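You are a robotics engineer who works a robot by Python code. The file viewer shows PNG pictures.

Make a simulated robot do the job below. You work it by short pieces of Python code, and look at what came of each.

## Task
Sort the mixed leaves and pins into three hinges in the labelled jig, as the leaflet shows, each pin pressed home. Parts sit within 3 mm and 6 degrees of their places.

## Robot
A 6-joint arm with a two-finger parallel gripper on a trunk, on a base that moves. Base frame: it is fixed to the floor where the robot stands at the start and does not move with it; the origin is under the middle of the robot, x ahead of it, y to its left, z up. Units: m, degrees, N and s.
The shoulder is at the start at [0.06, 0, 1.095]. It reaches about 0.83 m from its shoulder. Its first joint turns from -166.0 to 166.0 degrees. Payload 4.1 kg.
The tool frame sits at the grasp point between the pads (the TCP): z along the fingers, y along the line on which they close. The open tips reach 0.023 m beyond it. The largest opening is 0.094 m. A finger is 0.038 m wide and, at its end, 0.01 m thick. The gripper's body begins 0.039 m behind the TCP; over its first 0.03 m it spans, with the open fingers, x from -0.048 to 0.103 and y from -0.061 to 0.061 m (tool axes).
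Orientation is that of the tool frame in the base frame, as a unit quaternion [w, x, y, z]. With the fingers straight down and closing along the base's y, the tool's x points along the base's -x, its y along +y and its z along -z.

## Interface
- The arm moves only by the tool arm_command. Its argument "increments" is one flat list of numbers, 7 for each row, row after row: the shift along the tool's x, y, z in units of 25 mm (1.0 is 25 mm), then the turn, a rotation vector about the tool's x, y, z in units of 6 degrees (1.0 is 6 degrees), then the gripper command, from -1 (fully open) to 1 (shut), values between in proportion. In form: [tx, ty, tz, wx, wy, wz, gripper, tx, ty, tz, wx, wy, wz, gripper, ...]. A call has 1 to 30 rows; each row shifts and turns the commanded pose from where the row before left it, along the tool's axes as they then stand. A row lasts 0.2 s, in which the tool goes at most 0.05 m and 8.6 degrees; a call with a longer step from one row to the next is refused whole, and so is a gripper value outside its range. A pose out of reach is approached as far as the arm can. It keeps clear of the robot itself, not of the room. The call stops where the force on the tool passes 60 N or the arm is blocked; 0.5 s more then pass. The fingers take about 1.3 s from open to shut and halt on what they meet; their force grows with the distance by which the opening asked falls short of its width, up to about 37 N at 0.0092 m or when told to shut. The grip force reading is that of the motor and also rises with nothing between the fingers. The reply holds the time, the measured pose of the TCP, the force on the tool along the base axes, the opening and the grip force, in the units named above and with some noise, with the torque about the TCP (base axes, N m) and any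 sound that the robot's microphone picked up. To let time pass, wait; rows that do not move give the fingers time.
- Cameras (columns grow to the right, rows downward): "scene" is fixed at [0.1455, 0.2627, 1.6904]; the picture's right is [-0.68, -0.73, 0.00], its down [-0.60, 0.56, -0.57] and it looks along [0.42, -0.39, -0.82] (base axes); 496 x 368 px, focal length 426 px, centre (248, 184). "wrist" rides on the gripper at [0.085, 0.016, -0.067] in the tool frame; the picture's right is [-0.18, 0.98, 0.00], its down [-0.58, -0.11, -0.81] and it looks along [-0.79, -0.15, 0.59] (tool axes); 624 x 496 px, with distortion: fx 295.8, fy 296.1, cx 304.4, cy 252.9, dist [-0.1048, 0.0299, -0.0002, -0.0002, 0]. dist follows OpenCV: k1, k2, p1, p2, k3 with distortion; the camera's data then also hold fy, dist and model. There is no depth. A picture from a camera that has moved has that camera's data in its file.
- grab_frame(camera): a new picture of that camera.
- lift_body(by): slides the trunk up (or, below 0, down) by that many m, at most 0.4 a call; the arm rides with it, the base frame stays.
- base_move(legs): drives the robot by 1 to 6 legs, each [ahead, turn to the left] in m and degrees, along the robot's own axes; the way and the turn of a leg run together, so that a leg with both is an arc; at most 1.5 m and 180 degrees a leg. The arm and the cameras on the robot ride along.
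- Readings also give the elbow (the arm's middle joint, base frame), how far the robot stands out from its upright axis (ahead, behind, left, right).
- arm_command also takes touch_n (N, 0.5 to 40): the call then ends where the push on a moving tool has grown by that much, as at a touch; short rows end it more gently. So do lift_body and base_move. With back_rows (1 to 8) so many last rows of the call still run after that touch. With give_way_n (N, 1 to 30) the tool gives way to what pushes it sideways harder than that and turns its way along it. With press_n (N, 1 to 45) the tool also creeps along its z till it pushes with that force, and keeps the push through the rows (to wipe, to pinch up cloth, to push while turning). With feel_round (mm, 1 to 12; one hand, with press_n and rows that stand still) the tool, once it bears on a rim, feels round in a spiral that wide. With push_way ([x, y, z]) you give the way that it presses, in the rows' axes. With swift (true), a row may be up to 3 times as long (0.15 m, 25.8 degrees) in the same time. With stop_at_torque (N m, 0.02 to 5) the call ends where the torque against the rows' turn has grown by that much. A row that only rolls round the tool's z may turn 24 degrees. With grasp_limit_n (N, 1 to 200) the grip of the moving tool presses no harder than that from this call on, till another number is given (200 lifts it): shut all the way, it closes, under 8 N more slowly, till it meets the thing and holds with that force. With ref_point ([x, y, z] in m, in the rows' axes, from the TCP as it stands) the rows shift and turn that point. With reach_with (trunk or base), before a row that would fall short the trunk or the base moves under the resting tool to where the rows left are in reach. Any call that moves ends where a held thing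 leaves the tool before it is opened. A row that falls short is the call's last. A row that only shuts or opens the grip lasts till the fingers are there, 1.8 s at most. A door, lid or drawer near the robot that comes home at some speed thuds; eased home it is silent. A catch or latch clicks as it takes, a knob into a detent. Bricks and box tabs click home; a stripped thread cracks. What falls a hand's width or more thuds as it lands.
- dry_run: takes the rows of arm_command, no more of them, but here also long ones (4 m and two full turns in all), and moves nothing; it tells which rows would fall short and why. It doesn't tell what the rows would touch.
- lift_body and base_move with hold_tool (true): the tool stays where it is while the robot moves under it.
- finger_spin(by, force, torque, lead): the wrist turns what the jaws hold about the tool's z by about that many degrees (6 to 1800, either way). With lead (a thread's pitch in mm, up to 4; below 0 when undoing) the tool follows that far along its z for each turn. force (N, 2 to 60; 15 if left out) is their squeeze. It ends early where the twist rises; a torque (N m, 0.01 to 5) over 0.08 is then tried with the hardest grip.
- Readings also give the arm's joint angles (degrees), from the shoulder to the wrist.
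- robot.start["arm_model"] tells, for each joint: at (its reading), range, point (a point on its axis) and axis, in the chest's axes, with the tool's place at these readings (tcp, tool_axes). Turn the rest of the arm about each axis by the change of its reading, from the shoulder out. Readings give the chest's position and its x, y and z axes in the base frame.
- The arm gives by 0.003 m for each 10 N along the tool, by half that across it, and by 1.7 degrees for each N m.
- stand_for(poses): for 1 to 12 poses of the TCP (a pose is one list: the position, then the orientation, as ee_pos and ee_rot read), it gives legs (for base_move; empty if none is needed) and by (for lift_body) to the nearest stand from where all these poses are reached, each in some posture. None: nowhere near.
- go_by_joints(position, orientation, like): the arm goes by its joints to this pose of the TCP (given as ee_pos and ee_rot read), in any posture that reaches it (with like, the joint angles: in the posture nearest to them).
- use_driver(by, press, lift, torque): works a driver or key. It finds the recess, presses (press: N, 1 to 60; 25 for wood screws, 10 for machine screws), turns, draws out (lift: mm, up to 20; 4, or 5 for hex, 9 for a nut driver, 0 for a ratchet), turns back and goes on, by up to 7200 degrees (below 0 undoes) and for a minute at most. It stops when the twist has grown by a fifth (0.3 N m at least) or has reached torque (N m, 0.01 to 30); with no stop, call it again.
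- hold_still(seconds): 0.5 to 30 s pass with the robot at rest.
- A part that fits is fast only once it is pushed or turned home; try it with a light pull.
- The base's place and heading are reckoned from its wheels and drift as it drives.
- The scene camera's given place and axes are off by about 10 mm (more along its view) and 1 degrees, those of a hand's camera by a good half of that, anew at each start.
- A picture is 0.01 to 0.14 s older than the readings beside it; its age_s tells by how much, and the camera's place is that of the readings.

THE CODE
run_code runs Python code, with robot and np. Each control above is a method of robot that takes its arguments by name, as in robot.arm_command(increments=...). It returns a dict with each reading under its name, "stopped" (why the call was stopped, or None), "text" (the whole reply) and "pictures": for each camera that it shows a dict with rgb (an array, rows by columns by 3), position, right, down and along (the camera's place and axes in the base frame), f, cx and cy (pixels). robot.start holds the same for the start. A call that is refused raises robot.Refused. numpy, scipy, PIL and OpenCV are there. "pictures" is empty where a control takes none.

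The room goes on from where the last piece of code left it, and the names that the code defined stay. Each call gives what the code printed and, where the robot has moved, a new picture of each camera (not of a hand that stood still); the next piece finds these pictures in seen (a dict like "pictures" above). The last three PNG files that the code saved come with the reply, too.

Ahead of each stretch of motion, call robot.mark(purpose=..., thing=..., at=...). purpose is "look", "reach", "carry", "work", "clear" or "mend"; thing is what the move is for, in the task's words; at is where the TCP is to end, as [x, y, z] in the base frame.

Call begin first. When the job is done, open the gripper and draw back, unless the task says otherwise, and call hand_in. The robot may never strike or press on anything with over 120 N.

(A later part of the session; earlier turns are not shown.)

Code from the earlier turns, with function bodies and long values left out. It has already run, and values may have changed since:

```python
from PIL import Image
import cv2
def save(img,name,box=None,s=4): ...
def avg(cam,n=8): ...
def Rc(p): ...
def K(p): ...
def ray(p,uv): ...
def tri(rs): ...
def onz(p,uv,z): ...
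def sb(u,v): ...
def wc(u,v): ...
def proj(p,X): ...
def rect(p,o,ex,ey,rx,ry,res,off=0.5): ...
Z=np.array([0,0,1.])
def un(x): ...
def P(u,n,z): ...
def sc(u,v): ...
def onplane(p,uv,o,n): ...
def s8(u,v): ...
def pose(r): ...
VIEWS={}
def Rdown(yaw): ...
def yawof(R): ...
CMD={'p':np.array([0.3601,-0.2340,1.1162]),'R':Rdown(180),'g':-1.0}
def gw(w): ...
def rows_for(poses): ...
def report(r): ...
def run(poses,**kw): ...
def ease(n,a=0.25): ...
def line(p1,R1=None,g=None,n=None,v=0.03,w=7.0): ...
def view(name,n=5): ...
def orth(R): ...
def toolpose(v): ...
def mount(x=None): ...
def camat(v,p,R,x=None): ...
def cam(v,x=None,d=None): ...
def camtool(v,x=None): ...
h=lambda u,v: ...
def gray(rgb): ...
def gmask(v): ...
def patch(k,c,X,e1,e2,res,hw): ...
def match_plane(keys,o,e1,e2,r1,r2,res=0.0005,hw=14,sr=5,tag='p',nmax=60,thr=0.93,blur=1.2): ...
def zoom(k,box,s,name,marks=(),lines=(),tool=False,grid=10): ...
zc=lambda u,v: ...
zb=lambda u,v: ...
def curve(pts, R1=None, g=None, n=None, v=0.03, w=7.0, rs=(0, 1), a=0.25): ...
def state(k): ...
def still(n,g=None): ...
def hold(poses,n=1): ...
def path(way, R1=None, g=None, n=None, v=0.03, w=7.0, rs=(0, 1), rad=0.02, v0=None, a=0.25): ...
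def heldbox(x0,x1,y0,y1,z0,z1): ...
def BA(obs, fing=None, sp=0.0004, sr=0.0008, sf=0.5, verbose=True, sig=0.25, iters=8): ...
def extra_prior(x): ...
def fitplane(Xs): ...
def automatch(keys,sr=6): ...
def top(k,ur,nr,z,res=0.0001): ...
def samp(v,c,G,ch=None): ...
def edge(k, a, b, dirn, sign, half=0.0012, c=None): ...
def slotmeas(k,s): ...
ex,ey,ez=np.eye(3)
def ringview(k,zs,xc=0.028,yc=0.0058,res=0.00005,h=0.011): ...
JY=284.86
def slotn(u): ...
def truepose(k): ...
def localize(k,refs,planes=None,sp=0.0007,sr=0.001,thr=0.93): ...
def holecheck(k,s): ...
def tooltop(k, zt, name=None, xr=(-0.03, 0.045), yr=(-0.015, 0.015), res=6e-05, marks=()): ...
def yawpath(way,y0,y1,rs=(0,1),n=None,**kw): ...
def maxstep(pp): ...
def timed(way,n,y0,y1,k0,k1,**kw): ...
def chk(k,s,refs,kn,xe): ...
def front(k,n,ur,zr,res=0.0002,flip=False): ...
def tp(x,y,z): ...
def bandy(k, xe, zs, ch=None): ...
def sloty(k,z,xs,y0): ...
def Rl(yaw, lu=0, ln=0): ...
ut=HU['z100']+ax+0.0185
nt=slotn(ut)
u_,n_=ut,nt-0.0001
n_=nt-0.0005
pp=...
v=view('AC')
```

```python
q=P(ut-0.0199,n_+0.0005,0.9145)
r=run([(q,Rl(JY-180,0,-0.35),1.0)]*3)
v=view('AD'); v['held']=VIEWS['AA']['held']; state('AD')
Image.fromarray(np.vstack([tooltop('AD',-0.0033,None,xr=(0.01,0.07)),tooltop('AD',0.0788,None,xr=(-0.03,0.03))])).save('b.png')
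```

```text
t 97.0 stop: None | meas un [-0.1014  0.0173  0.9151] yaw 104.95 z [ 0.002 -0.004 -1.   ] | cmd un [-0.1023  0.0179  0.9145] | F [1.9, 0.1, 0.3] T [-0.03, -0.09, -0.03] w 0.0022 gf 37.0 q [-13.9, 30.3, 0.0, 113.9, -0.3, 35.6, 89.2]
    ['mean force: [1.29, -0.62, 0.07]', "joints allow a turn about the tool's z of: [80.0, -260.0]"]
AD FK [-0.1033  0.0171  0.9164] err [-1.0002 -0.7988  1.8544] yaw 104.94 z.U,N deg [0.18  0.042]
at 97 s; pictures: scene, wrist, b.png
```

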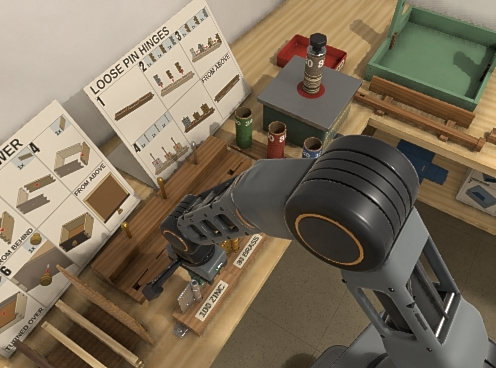

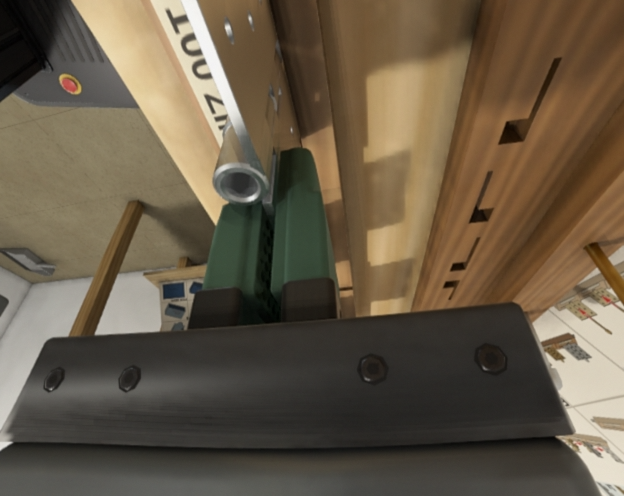

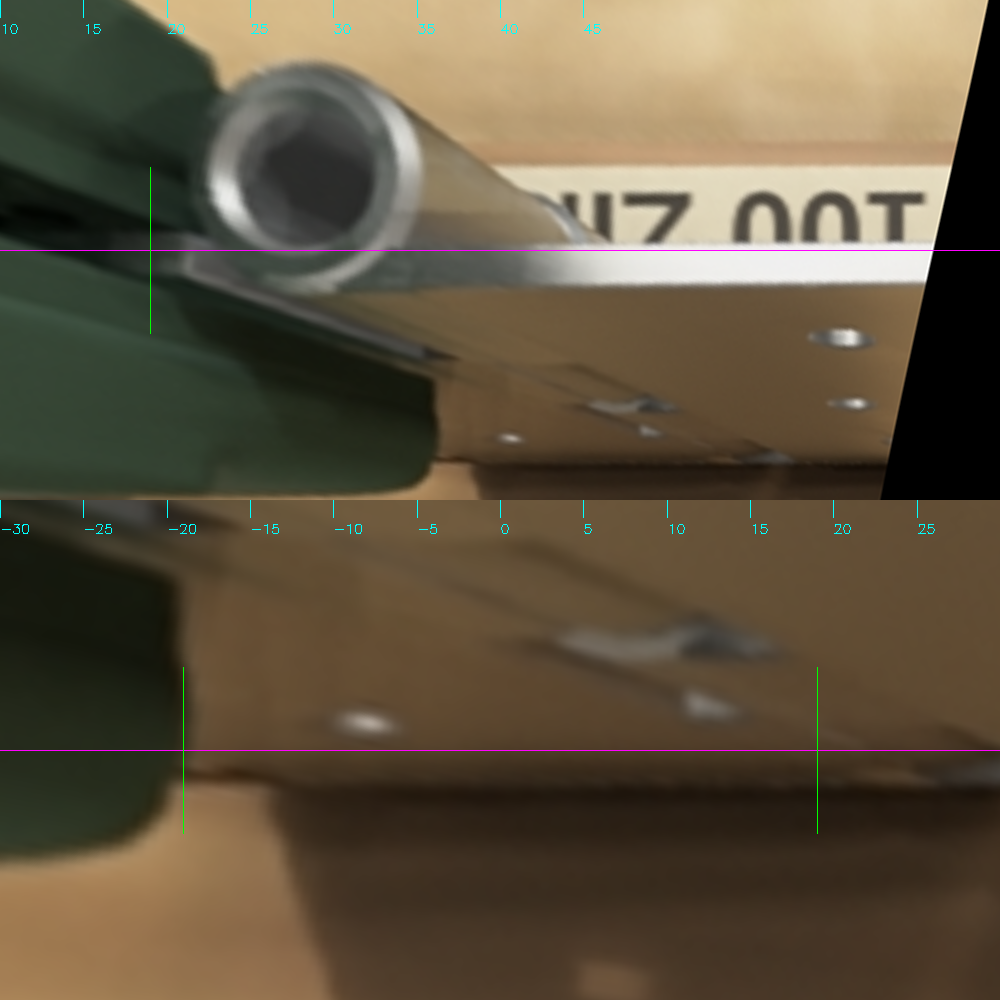

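```python
robot.mark(purpose='clear',thing='100 zinc two-knuckle leaf',at=P(-0.102,0.018,0.96).tolist())
r=run(still(1,gw(0.03)))
v=view('AE'); v['held']=VIEWS['AA']['held']
tooltop('AE',-0.0033,'a.png',xr=(-0.02,0.07));
def facing(k,u,n,zr,hw=0.012,res=0.0001):
    # elevation of an upright round thing, on the plane through its axis that faces the camera
    c=cam(k); d=P(u,n,0)-c['position']; d[2]=0; d/=np.linalg.norm(d); e=np.cross(d,Z)
    im=rect(c,P(u,n,0),e,-Z,(-hw,hw),(-zr[1],-zr[0]),res).copy()
    for z in np.arange(np.ceil(zr[0]*200)/200,zr[1],0.005):
        y=int((zr[1]-z)/res); cv2.line(im,(0,y),(8,y),(0,255,255),1); cv2.putText(im,'%d'%round(z*1e3),(10,y+4),0,0.35,(0,255,255),1)
    for x in(-.007,-.004,0,.004,.007): cv2.line(im,(int((x+hw)/res),0),(int((x+hw)/res),im.shape[0]),(255,0,255),1) if x==0 else cv2.line(im,(int((x+hw)/res),0),(int((x+hw)/res),30),(255,0,255),1)
    return im
zr=(0.85,0.945)
Image.fromarray(np.hstack([facing('J',-0.1035,0.212,zr),facing('I',-0.1035,0.212,zr),facing('S',-0.1035,0.212,zr),facing('F',0.0172,0.212,zr),facing('C',0.0172,0.212,zr),facing('T',0.138,0.212,zr),facing('AA',0.138,0.212,zr)])).save('b.png')
```

```text
t 98.0 stop: None | meas un [-0.1015  0.0174  0.9148] yaw 104.95 z [-0.0096 -0.0027 -0.9999] | cmd un [-0.1023  0.0179  0.9145] | F [0.6, 0.2, -0.3] T [0.0, -0.02, -0.03] w 0.0305 gf 0.0 q [-13.8, 30.7, 0.0, 113.4, -0.1, 36.6, 89.0]
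    ['mean force: [0.42, -0.39, 0.27]', "joints allow a turn about the tool's z of: [80.0, -260.0]"]
at 98 s; pictures: scene, wrist, a.png, b.png
```

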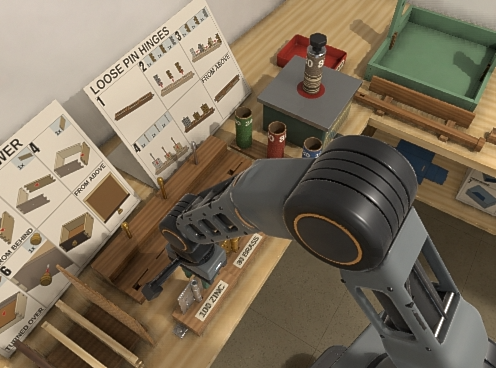

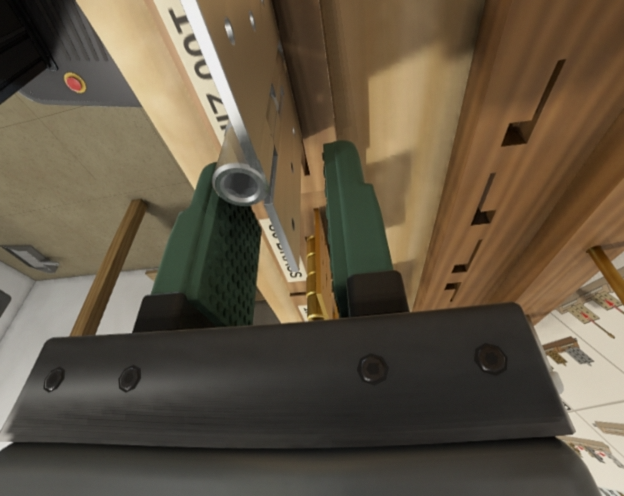

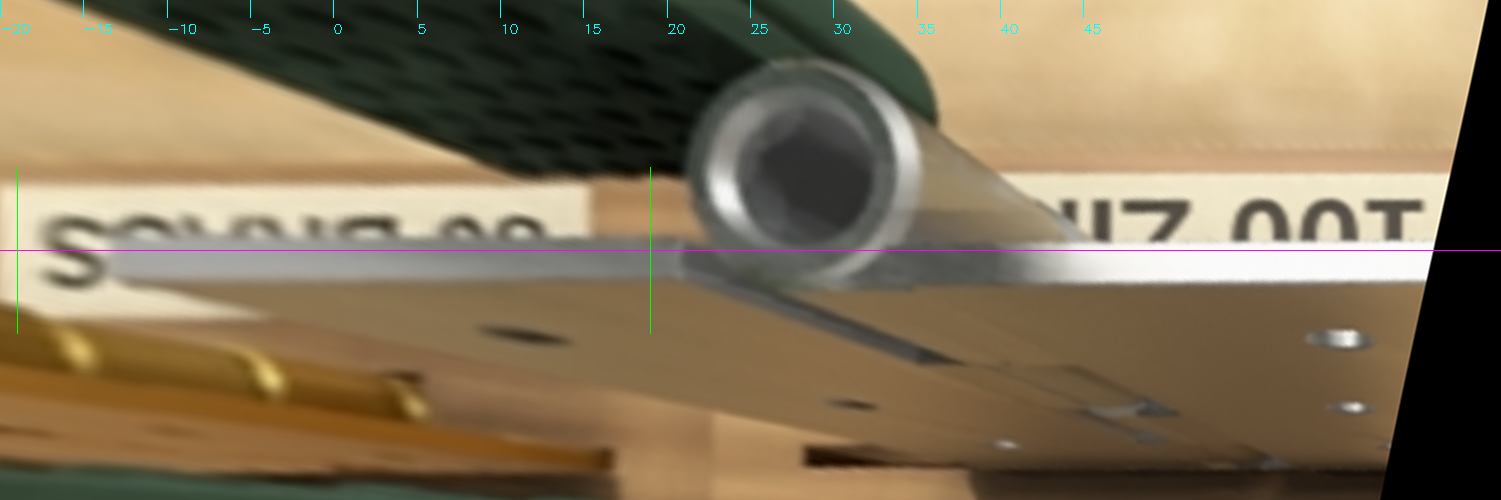

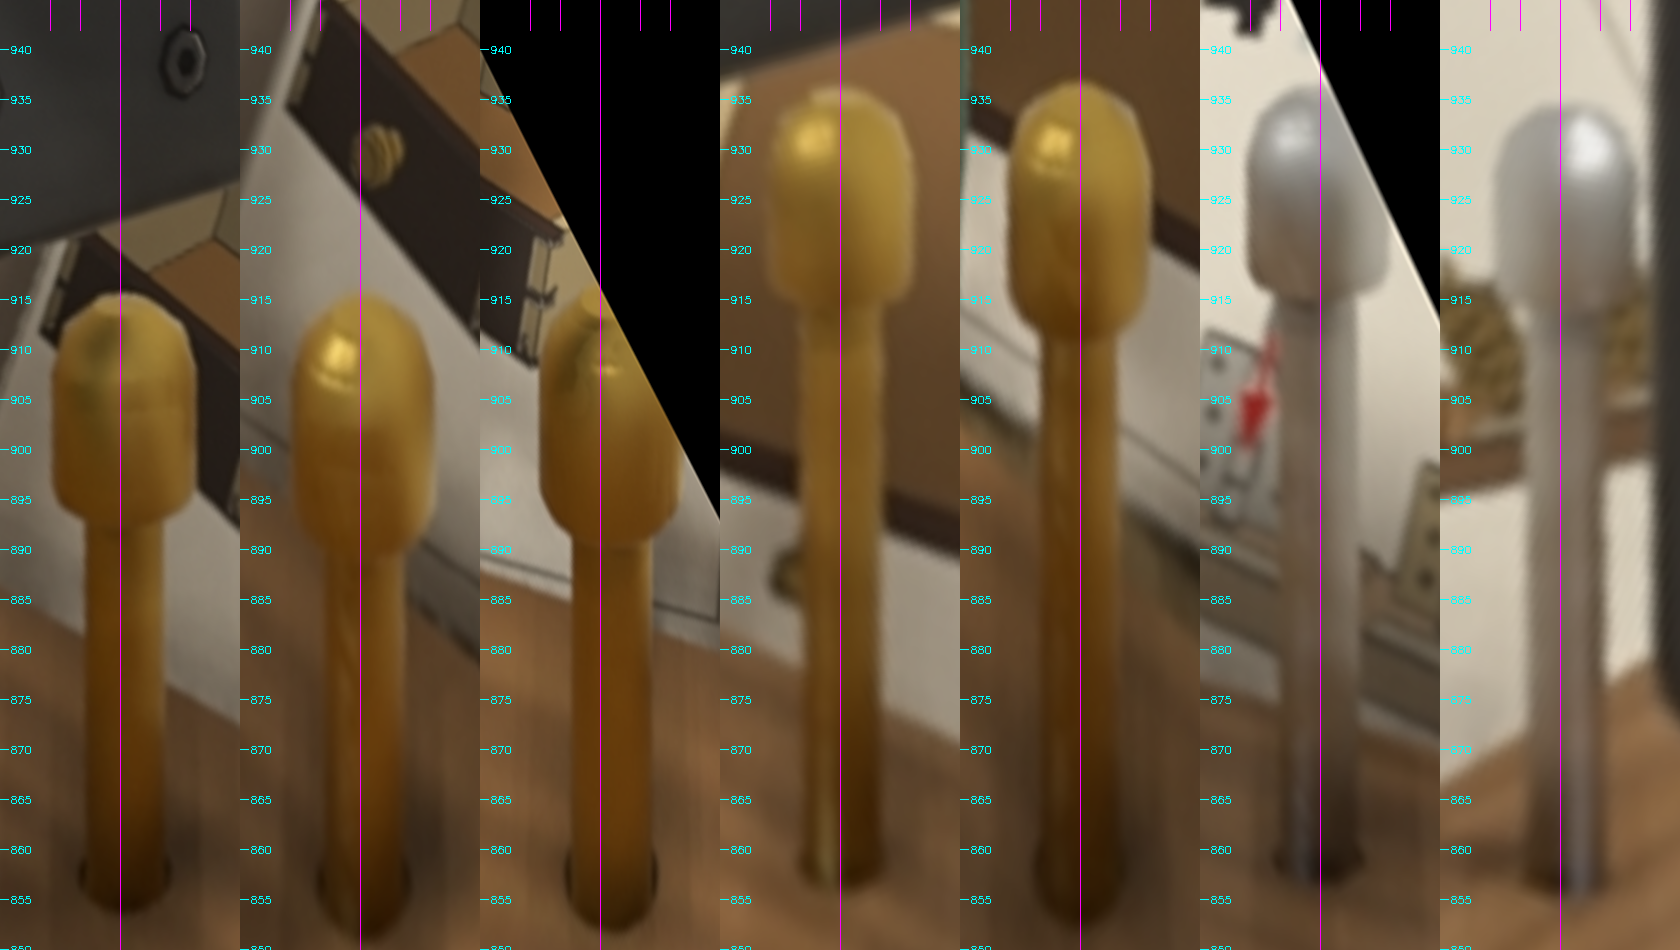

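```python
robot.mark(purpose='reach',thing='80 brass pin',at=P(-0.103,0.212,0.922).tolist())
pp=path([P(-0.1023,0.0179,0.962),P(-0.103,0.2118,0.962),P(-0.103,0.2118,0.921)],Rdown(105),g=gw(0.034),v=0.032,rad=0.016,a=0.3)
r=run(hold(pp,1))
v=view('AF'); state('AF')
save(v['rgb'],'a.png',(200,0,380,260),5)
Image.fromarray(np.vstack([tooltop('AF',0.014,None,xr=(-0.02,0.04),marks=[(0,0,.0071)]),tooltop('AF',0.9223-0.858,None,xr=(-0.02,0.04),marks=[(0,0,.0045)])])).save('b.png')
```

```text
t 100.6 stop: None | meas un [-0.1017  0.2116  0.9232] yaw 104.79 z [-0.0048  0.0037 -1.    ] | cmd un [-0.103   0.2118  0.921 ] | F [-0.3, 0.5, 0.0] T [-0.01, 0.01, 0.0] w 0.0344 gf 0.0 q [-14.2, 61.5, 0.0, 54.0, 0.2, 64.8, 89.2]
    ["joints allow a turn about the tool's z of: [80.0, -260.0]"]
AF FK [-0.1023  0.2107  0.9225] err [ 0.7256 -1.0965  1.4977] yaw 104.86 z.U,N deg [-0.1432 -0.3845]
at 101 s; pictures: scene, wrist, a.png, b.png
```

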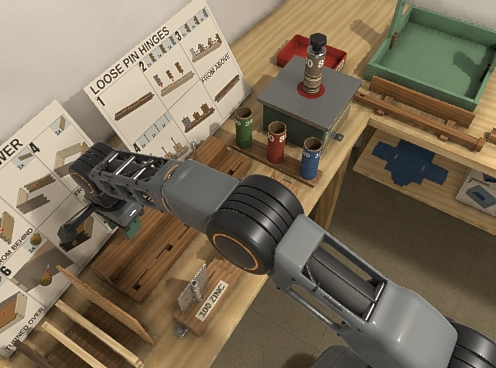

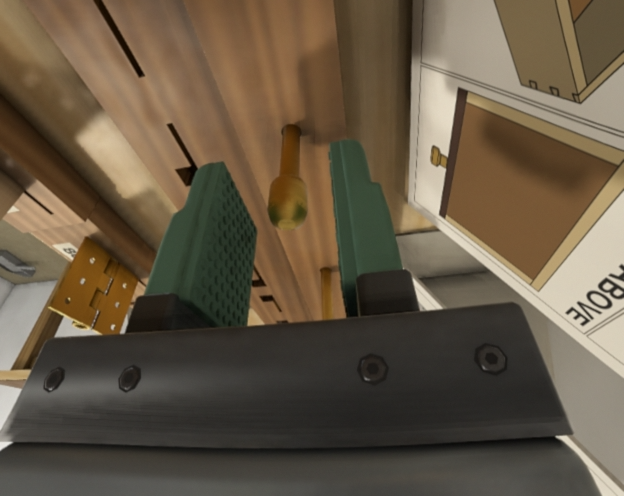

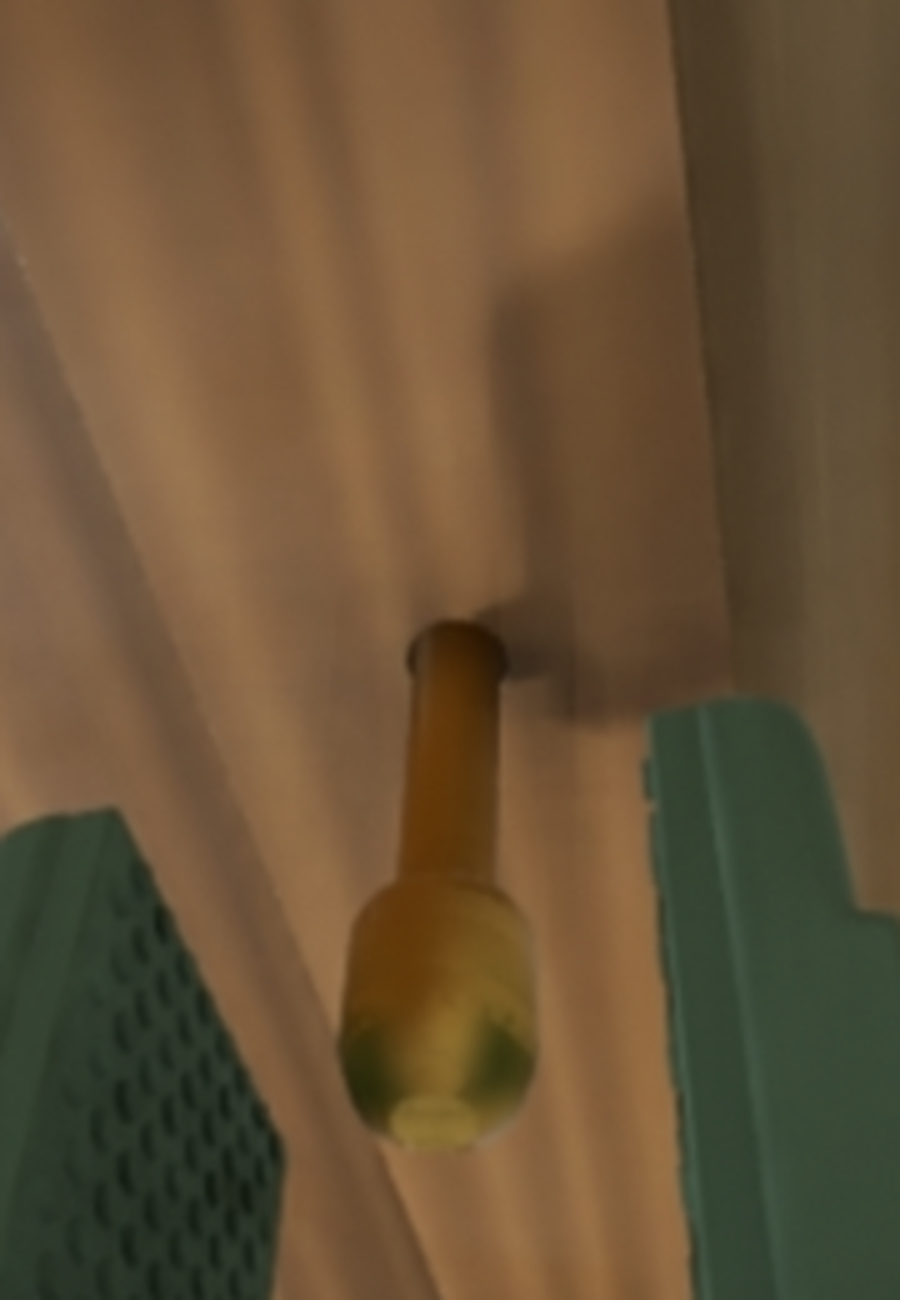

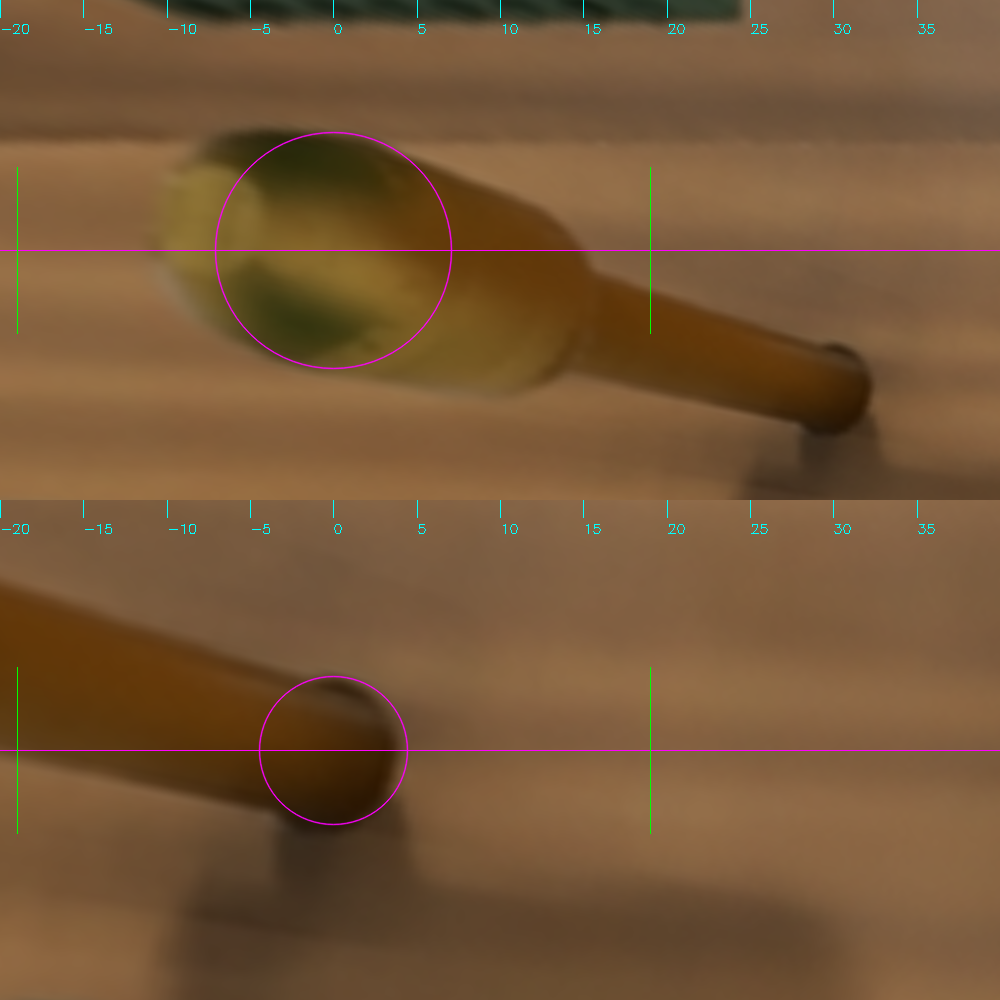

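```python
q=P(-0.103,0.2118,0.9208)
r=run([(q,Rl(105,0,0.15),1.0)]*4)
v=view('AG'); state('AG')
robot.mark(purpose='carry',thing='80 brass pin',at=P(0.0055,0.0118,1.007).tolist())
pp=path([P(-0.103,0.2118,0.99),P(-0.08,0.17,1.02),P(0.0053,0.0118,1.022),P(0.0053,0.0118,1.011)],Rdown(JY-180),v=0.026,rad=0.015,rs=(0.3,0.9),a=0.3)
for q in pp: print(un(q[0]))
r=run(hold(pp,2))
v=view('AH'); state('AH')
save(v['rgb'],'a.png',(200,0,380,260),5)
```

```text
t 101.4 stop: None | meas un [-0.102   0.2116  0.923 ] yaw 104.95 z [ 0.0007 -0.0056 -1.    ] | cmd un [-0.103   0.2118  0.9208] | F [-0.2, -0.3, 0.7] T [0.03, -0.02, 0.0] w 0.013 gf 36.7 q [-14.3, 61.2, 0.0, 54.5, -0.2, 64.3, 89.5]
    ['mean force: [-0.11, 0.42, 0.07]', "joints allow a turn about the tool's z of: [80.0, -260.0]"]
AG FK [-0.1028  0.211   0.9222] err [ 0.1955 -0.8413  1.4287] yaw 104.86 z.U,N deg [ 0.1531 -0.0093]
[-0.103   0.2118  0.9278]
[-0.103   0.2118  0.9406]
[-0.103   0.2118  0.9592]
[-0.1021  0.2102  0.9834]
[-0.0935  0.1945  1.0022]
[-0.0826  0.1747  1.0155]
[-0.0703  0.152   1.02  ]
[-0.0578  0.1289  1.0205]
[-0.0454  0.1058  1.0208]
[-0.0329  0.0826  1.0211]
[-0.0204  0.0595  1.0214]
[-0.0089  0.0382  1.0217]
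[-0.0002  0.022   1.0218]
[0.0052 0.012  1.0177]
[0.0053 0.0118 1.011 ]
t 105.0 stop: None | meas un [0.0072 0.0108 1.0129] yaw 104.95 z [ 0.0007 -0.0056 -1.    ] | cmd un [0.0053 0.0118 1.011 ] | F [-0.2, 0.6, -0.5] T [0.02, 0.0, 0.01] w 0.0129 gf 37.2 q [0.7, 20.3, 0.0, 109.0, -0.3, 50.6, 74.6]
    ['mean force: [-0.19, 0.18, -0.41]', "joints allow a turn about the tool's z of: [90.0, -240.0]"]
AH FK [0.0053 0.0108 1.0123] err [-0.0465 -0.9892  1.3329] yaw 104.95 z.U,N deg [ 0.2059 -0.1027]
at 105 s; pictures: scene, wrist, a.png
```

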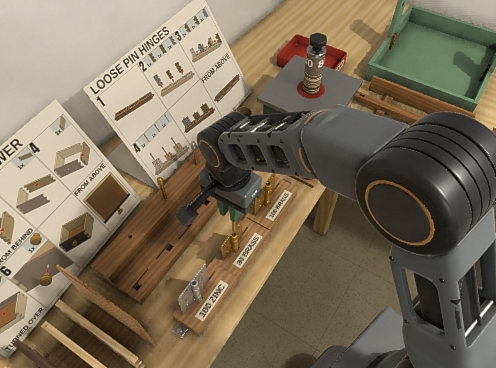

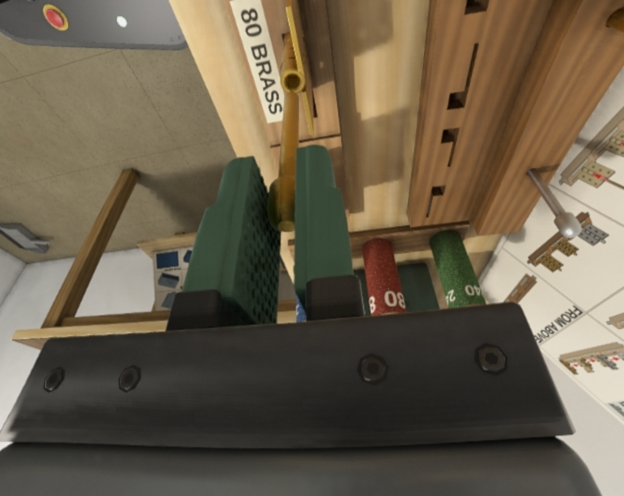

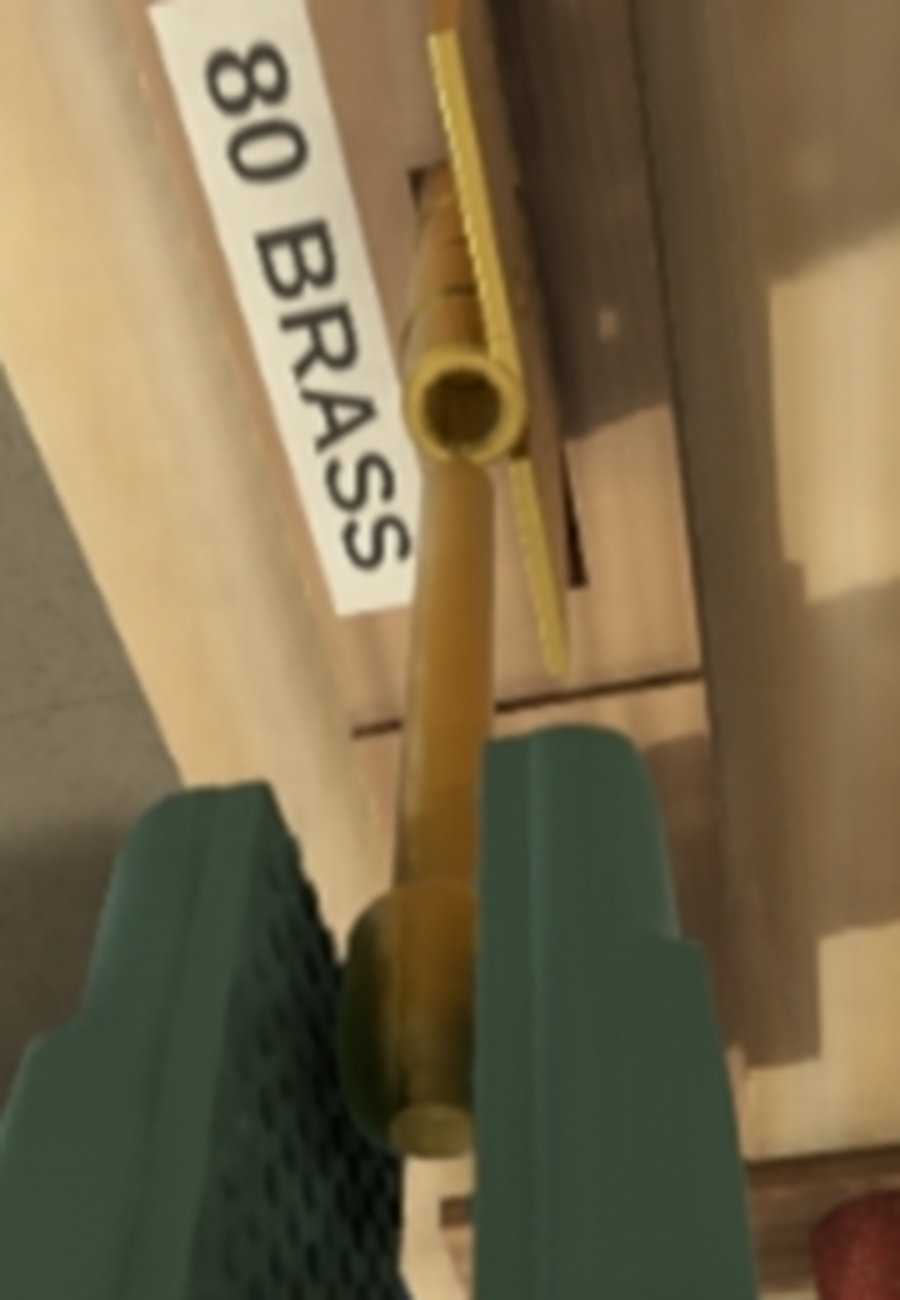

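```python
VIEWS['AH']['held']=heldbox(-.008,.008,-.008,.008,0.005,.104)
p,R=localize('AH',['K','X','F','start'],thr=0.88)
zr_=p[2]-0.8994
Image.fromarray(np.vstack([tooltop('AH',zr_,None,xr=(-0.04,0.04),yr=(-.011,.011),res=0.00005,marks=[(0,0,.007),(0,0,.004)]),tooltop('AH',0.103,None,xr=(-0.04,0.04),yr=(-.011,.011),res=0.00005,marks=[(0,0,.0039)])])).save('b.png')
def shaft(k,zs,x0=0.0):
    # lateral borders of the shank, across the line of sight, assuming the axis at x0
    v=VIEWS[k]; c=camtool(v); d=np.array([x0,0,0])-c['position']; d[2]=0; d/=np.linalg.norm(d); e=np.cross(d,ez); e*=np.sign(e[1])
    im=rect(c,np.array([x0,0,0]),e,ez,(-.01,.01),zs,0.0001).copy()
    for x in(-.0039,.0039): cv2.line(im,(int((x+.01)/.0001),0),(int((x+.01)/.0001),im.shape[0]),(255,0,255),1)
    for z in np.arange(0.01,zs[1],0.01):
        y=int((z-zs[0])/.0001); cv2.putText(im,'%d'%round(z*1e3),(2,y+4),0,0.35,(0,255,255),1)
    return im
Image.fromarray(np.hstack([shaft(k,(0.0,0.125)) for k in('AF','AG','AH')])).save('a.png')
```

```text
AH loc n=29 med 0.10 TCP [   5.0501   12.2419 1011.7097] vs cmd [-0.2499  0.4419  0.7097] yaw 104.94 lean U,N [ 0.2013 -0.084 ]
at 105 s; pictures: b.png, a.png
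```

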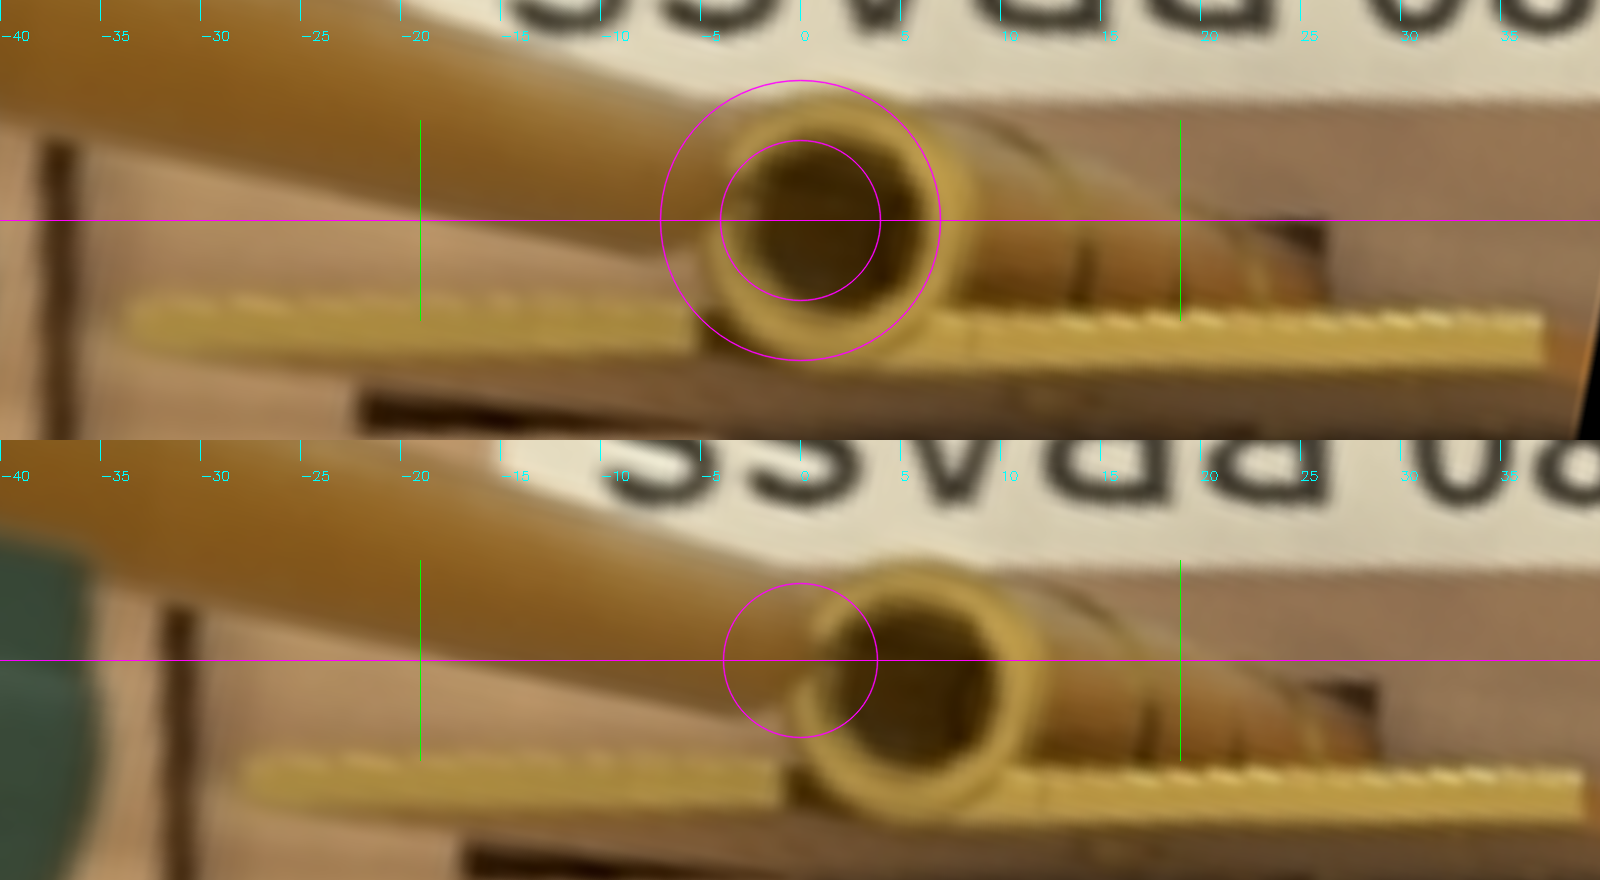

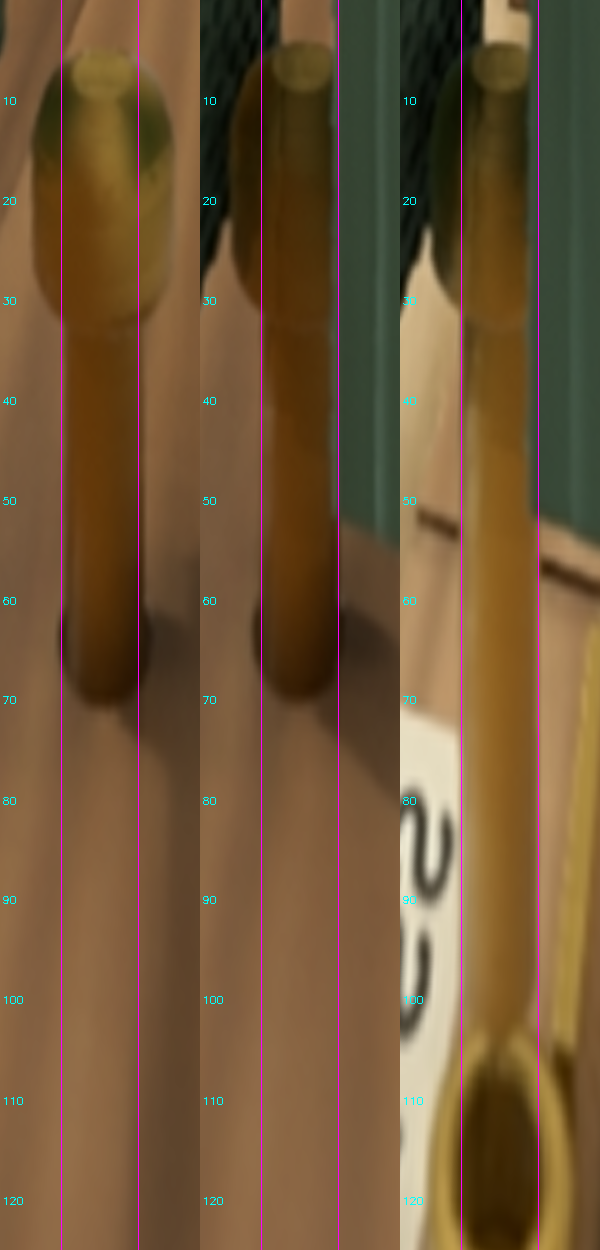

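```python
robot.mark(purpose='work',thing='put the 80 brass pin in and press it home',at=P(0.0045,0.012,0.923).tolist())
u_,n_=0.0053-0.0010,0.0118+0.0002
zs=[1.008,1.005,1.002,0.999,0.996,0.992]+list(np.arange(0.9875,0.930,-0.0048))+[0.9275,0.9255]
pp=[(P(u_,n_,z),Rl(JY-180,-0.1,0),1.0) for z in zs]
r=run(pp,touch_n=6)
v=view('AI'); state('AI')
save(v['rgb'],'a.png',(200,0,380,260),5)
```

```text
t 108.5 stop: stopped in row 15: the force on the tool changed by as much as was asked; the commanded pose now lies on the row's line, as far along as the tool got | meas un [0.0039 0.0113 0.9624] yaw 104.95 z [-0.0009 -0.0044 -1.    ] | cmd un [0.0043 0.012  0.9255] | F [-0.4, 0.8, -1.1] T [0.02, 0.06, -0.02] w 0.0129 gf 37.0 q [0.5, 25.9, 0.0, 111.0, -0.3, 43.1, 74.8]
    ["joints allow a turn about the tool's z of: [90.0, -240.0]", "stopped in row 15: the force on the tool changed by as much as was asked; the commanded pose now lies on the row's line, as far along as the tool got"]
AI FK [0.0032 0.0097 0.9614] err [-1.1184 -2.3159 35.8613] yaw 104.83 z.U,N deg [ 0.0703 -0.2037]
at 108 s; pictures: scene, wrist, a.png
```

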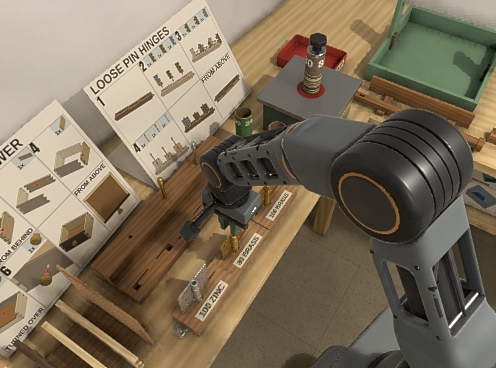

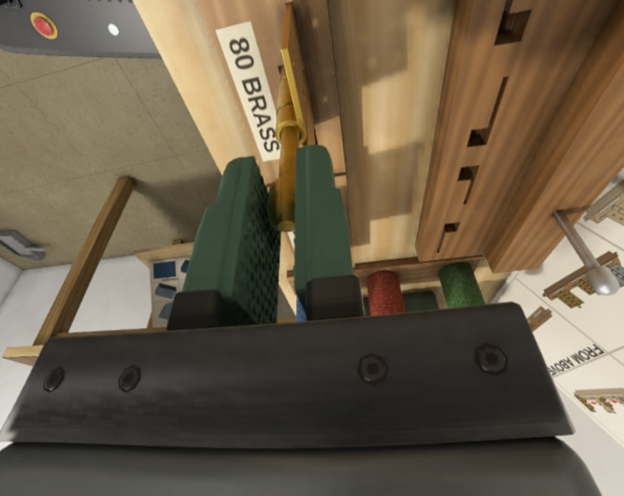

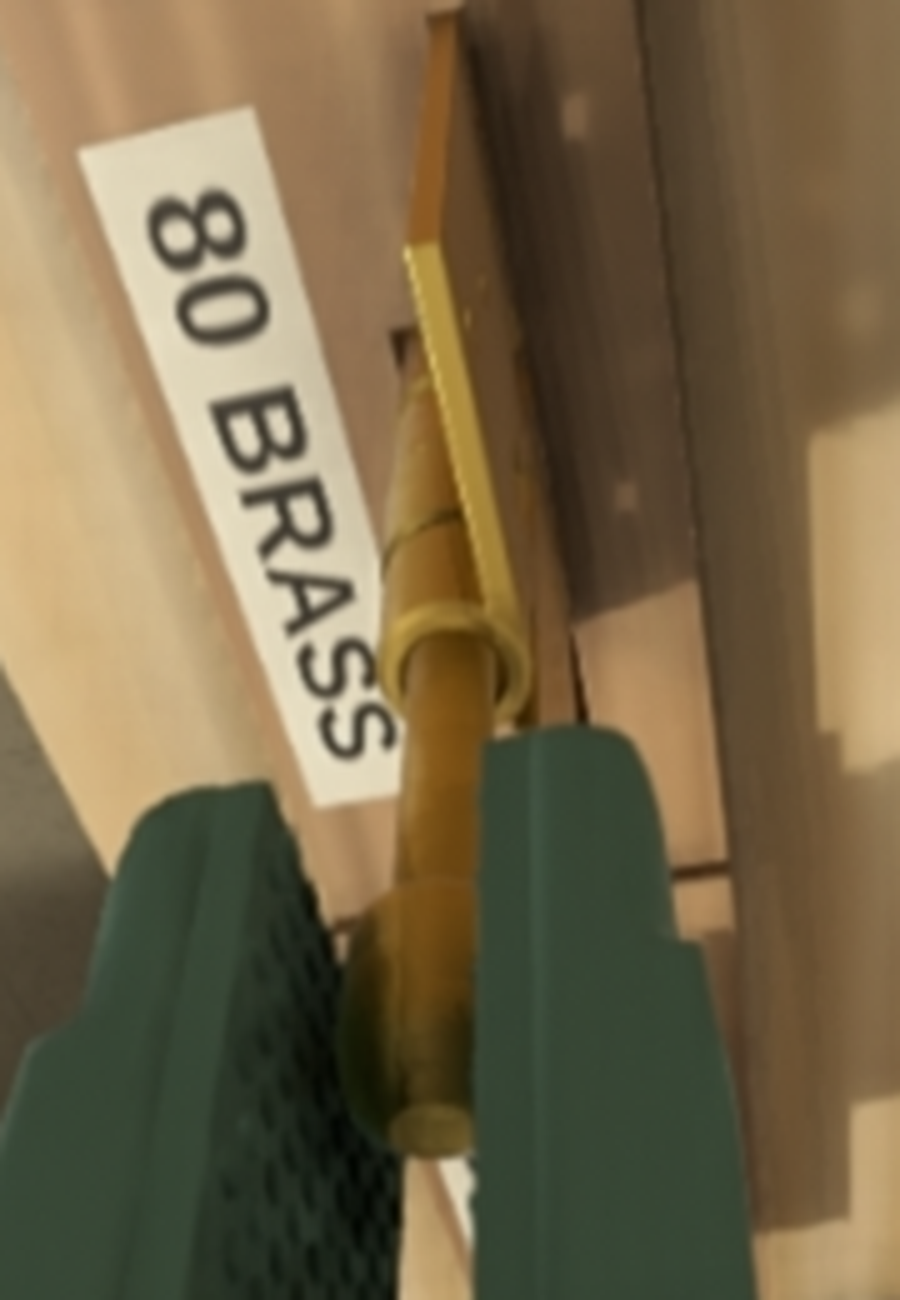

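```python
CMD['p'][2]=0.9605
zs=list(np.arange(0.9575,0.929,-0.0035))+[0.927,0.925,0.9235,0.922,0.921]
pp=[(P(u_,n_,z),CMD['R'],1.0) for z in zs]
r=run(pp,touch_n=12)
v=view('AJ'); state('AJ')
save(v['rgb'],'a.png',(200,0,380,260),5)
```

```text
t 111.6 stop: None | meas un [0.0029 0.0117 0.927 ] yaw 104.95 z [ 0.0007 -0.0056 -1.    ] | cmd un [0.0043 0.012  0.921 ] | F [-0.3, -0.3, 8.3] T [0.01, 0.07, -0.03] w 0.0129 gf 36.6 q [0.6, 30.5, 0.0, 111.3, -0.3, 38.2, 74.8]
    ["joints allow a turn about the tool's z of: [90.0, -240.0]"]
AJ FK [0.004  0.0118 0.9259] err [-0.3268 -0.1889  4.9038] yaw 104.84 z.U,N deg [ 0.1377 -0.0016]
at 112 s; pictures: scene, wrist, a.png
```

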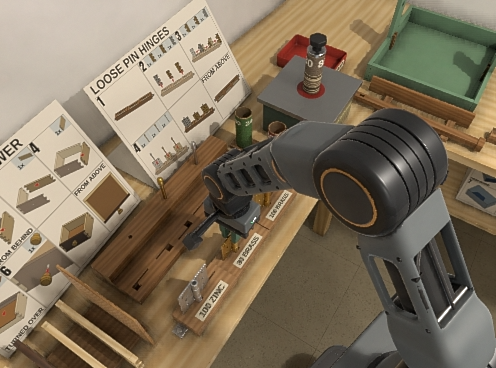

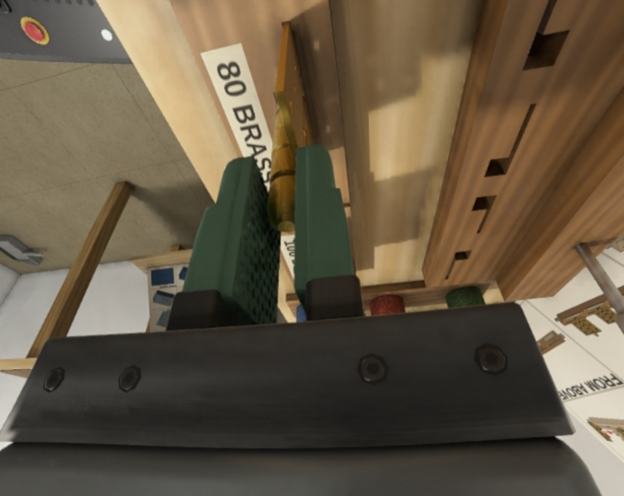

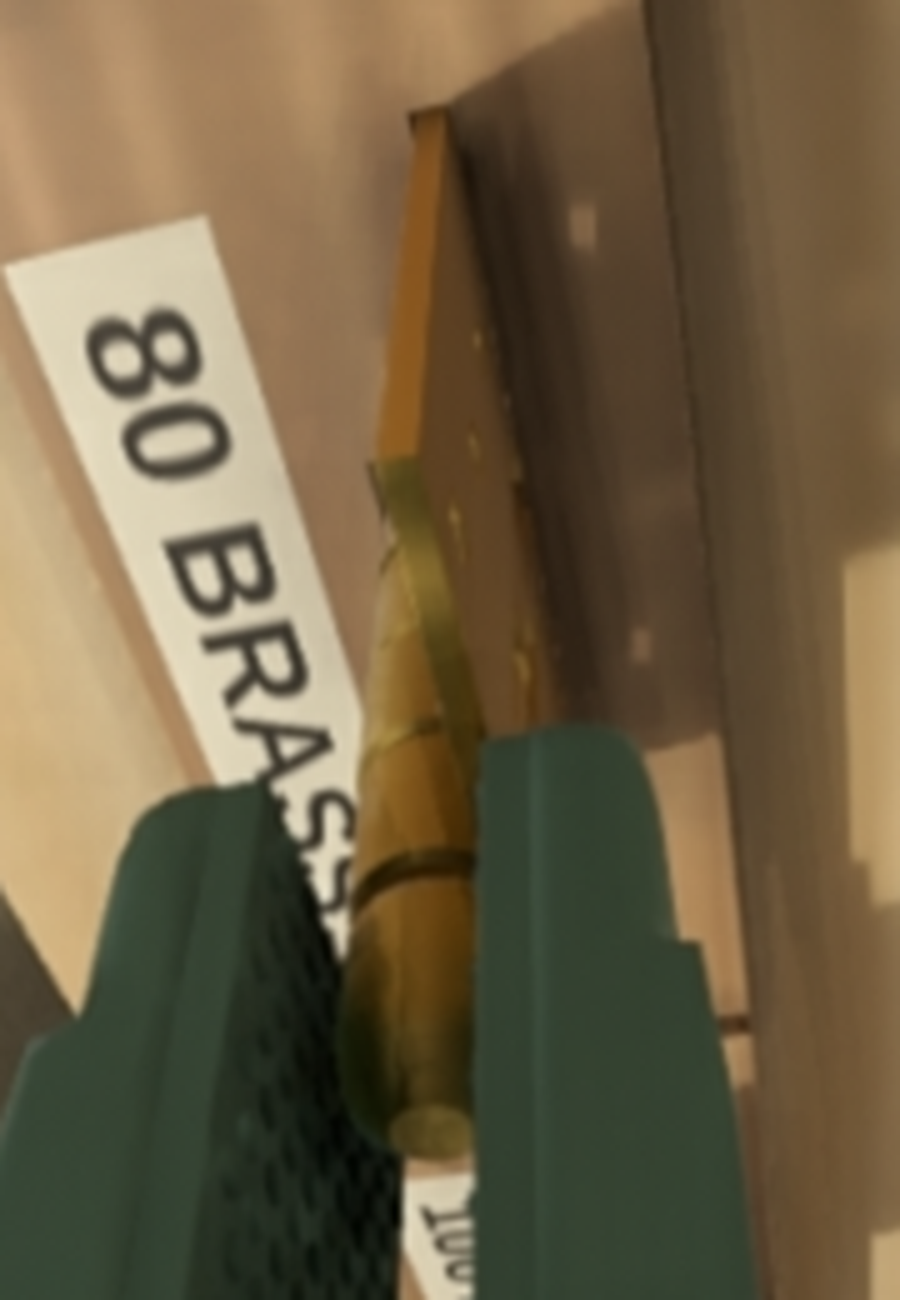

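```python
def gapview(ks,name):
    Image.fromarray(np.hstack([shaft(k,(0.0,0.055)) for k in ks])).resize((400*len(ks),1100),Image.BICUBIC).save(name)
pp=[(P(u_,n_,z),CMD['R'],1.0) for z in np.arange(0.9198,0.9115,-0.0012)]
r=run(hold(pp,1),touch_n=20)
v=view('AK'); state('AK')
gapview(['AI','AJ','AK'],'a.png')
```

```text
t 113.7 stop: None | meas un [0.0051 0.0119 0.924 ] yaw 104.86 z [-0.0016  0.0012 -1.    ] | cmd un [0.0043 0.012  0.9126] | F [-2.7, -0.1, 20.5] T [0.0, 0.09, 0.0] w 0.0128 gf 36.8 q [0.7, 31.2, 0.0, 111.0, 0.0, 37.8, 74.4]
    ["joints allow a turn about the tool's z of: [90.0, -240.0]", 'heard: snap']
AK FK [0.0039 0.012  0.9229] err [-0.3895  0.035  10.252 ] yaw 104.92 z.U,N deg [ 0.0207 -0.077 ]
at 114 s; pictures: scene, wrist, a.png
```

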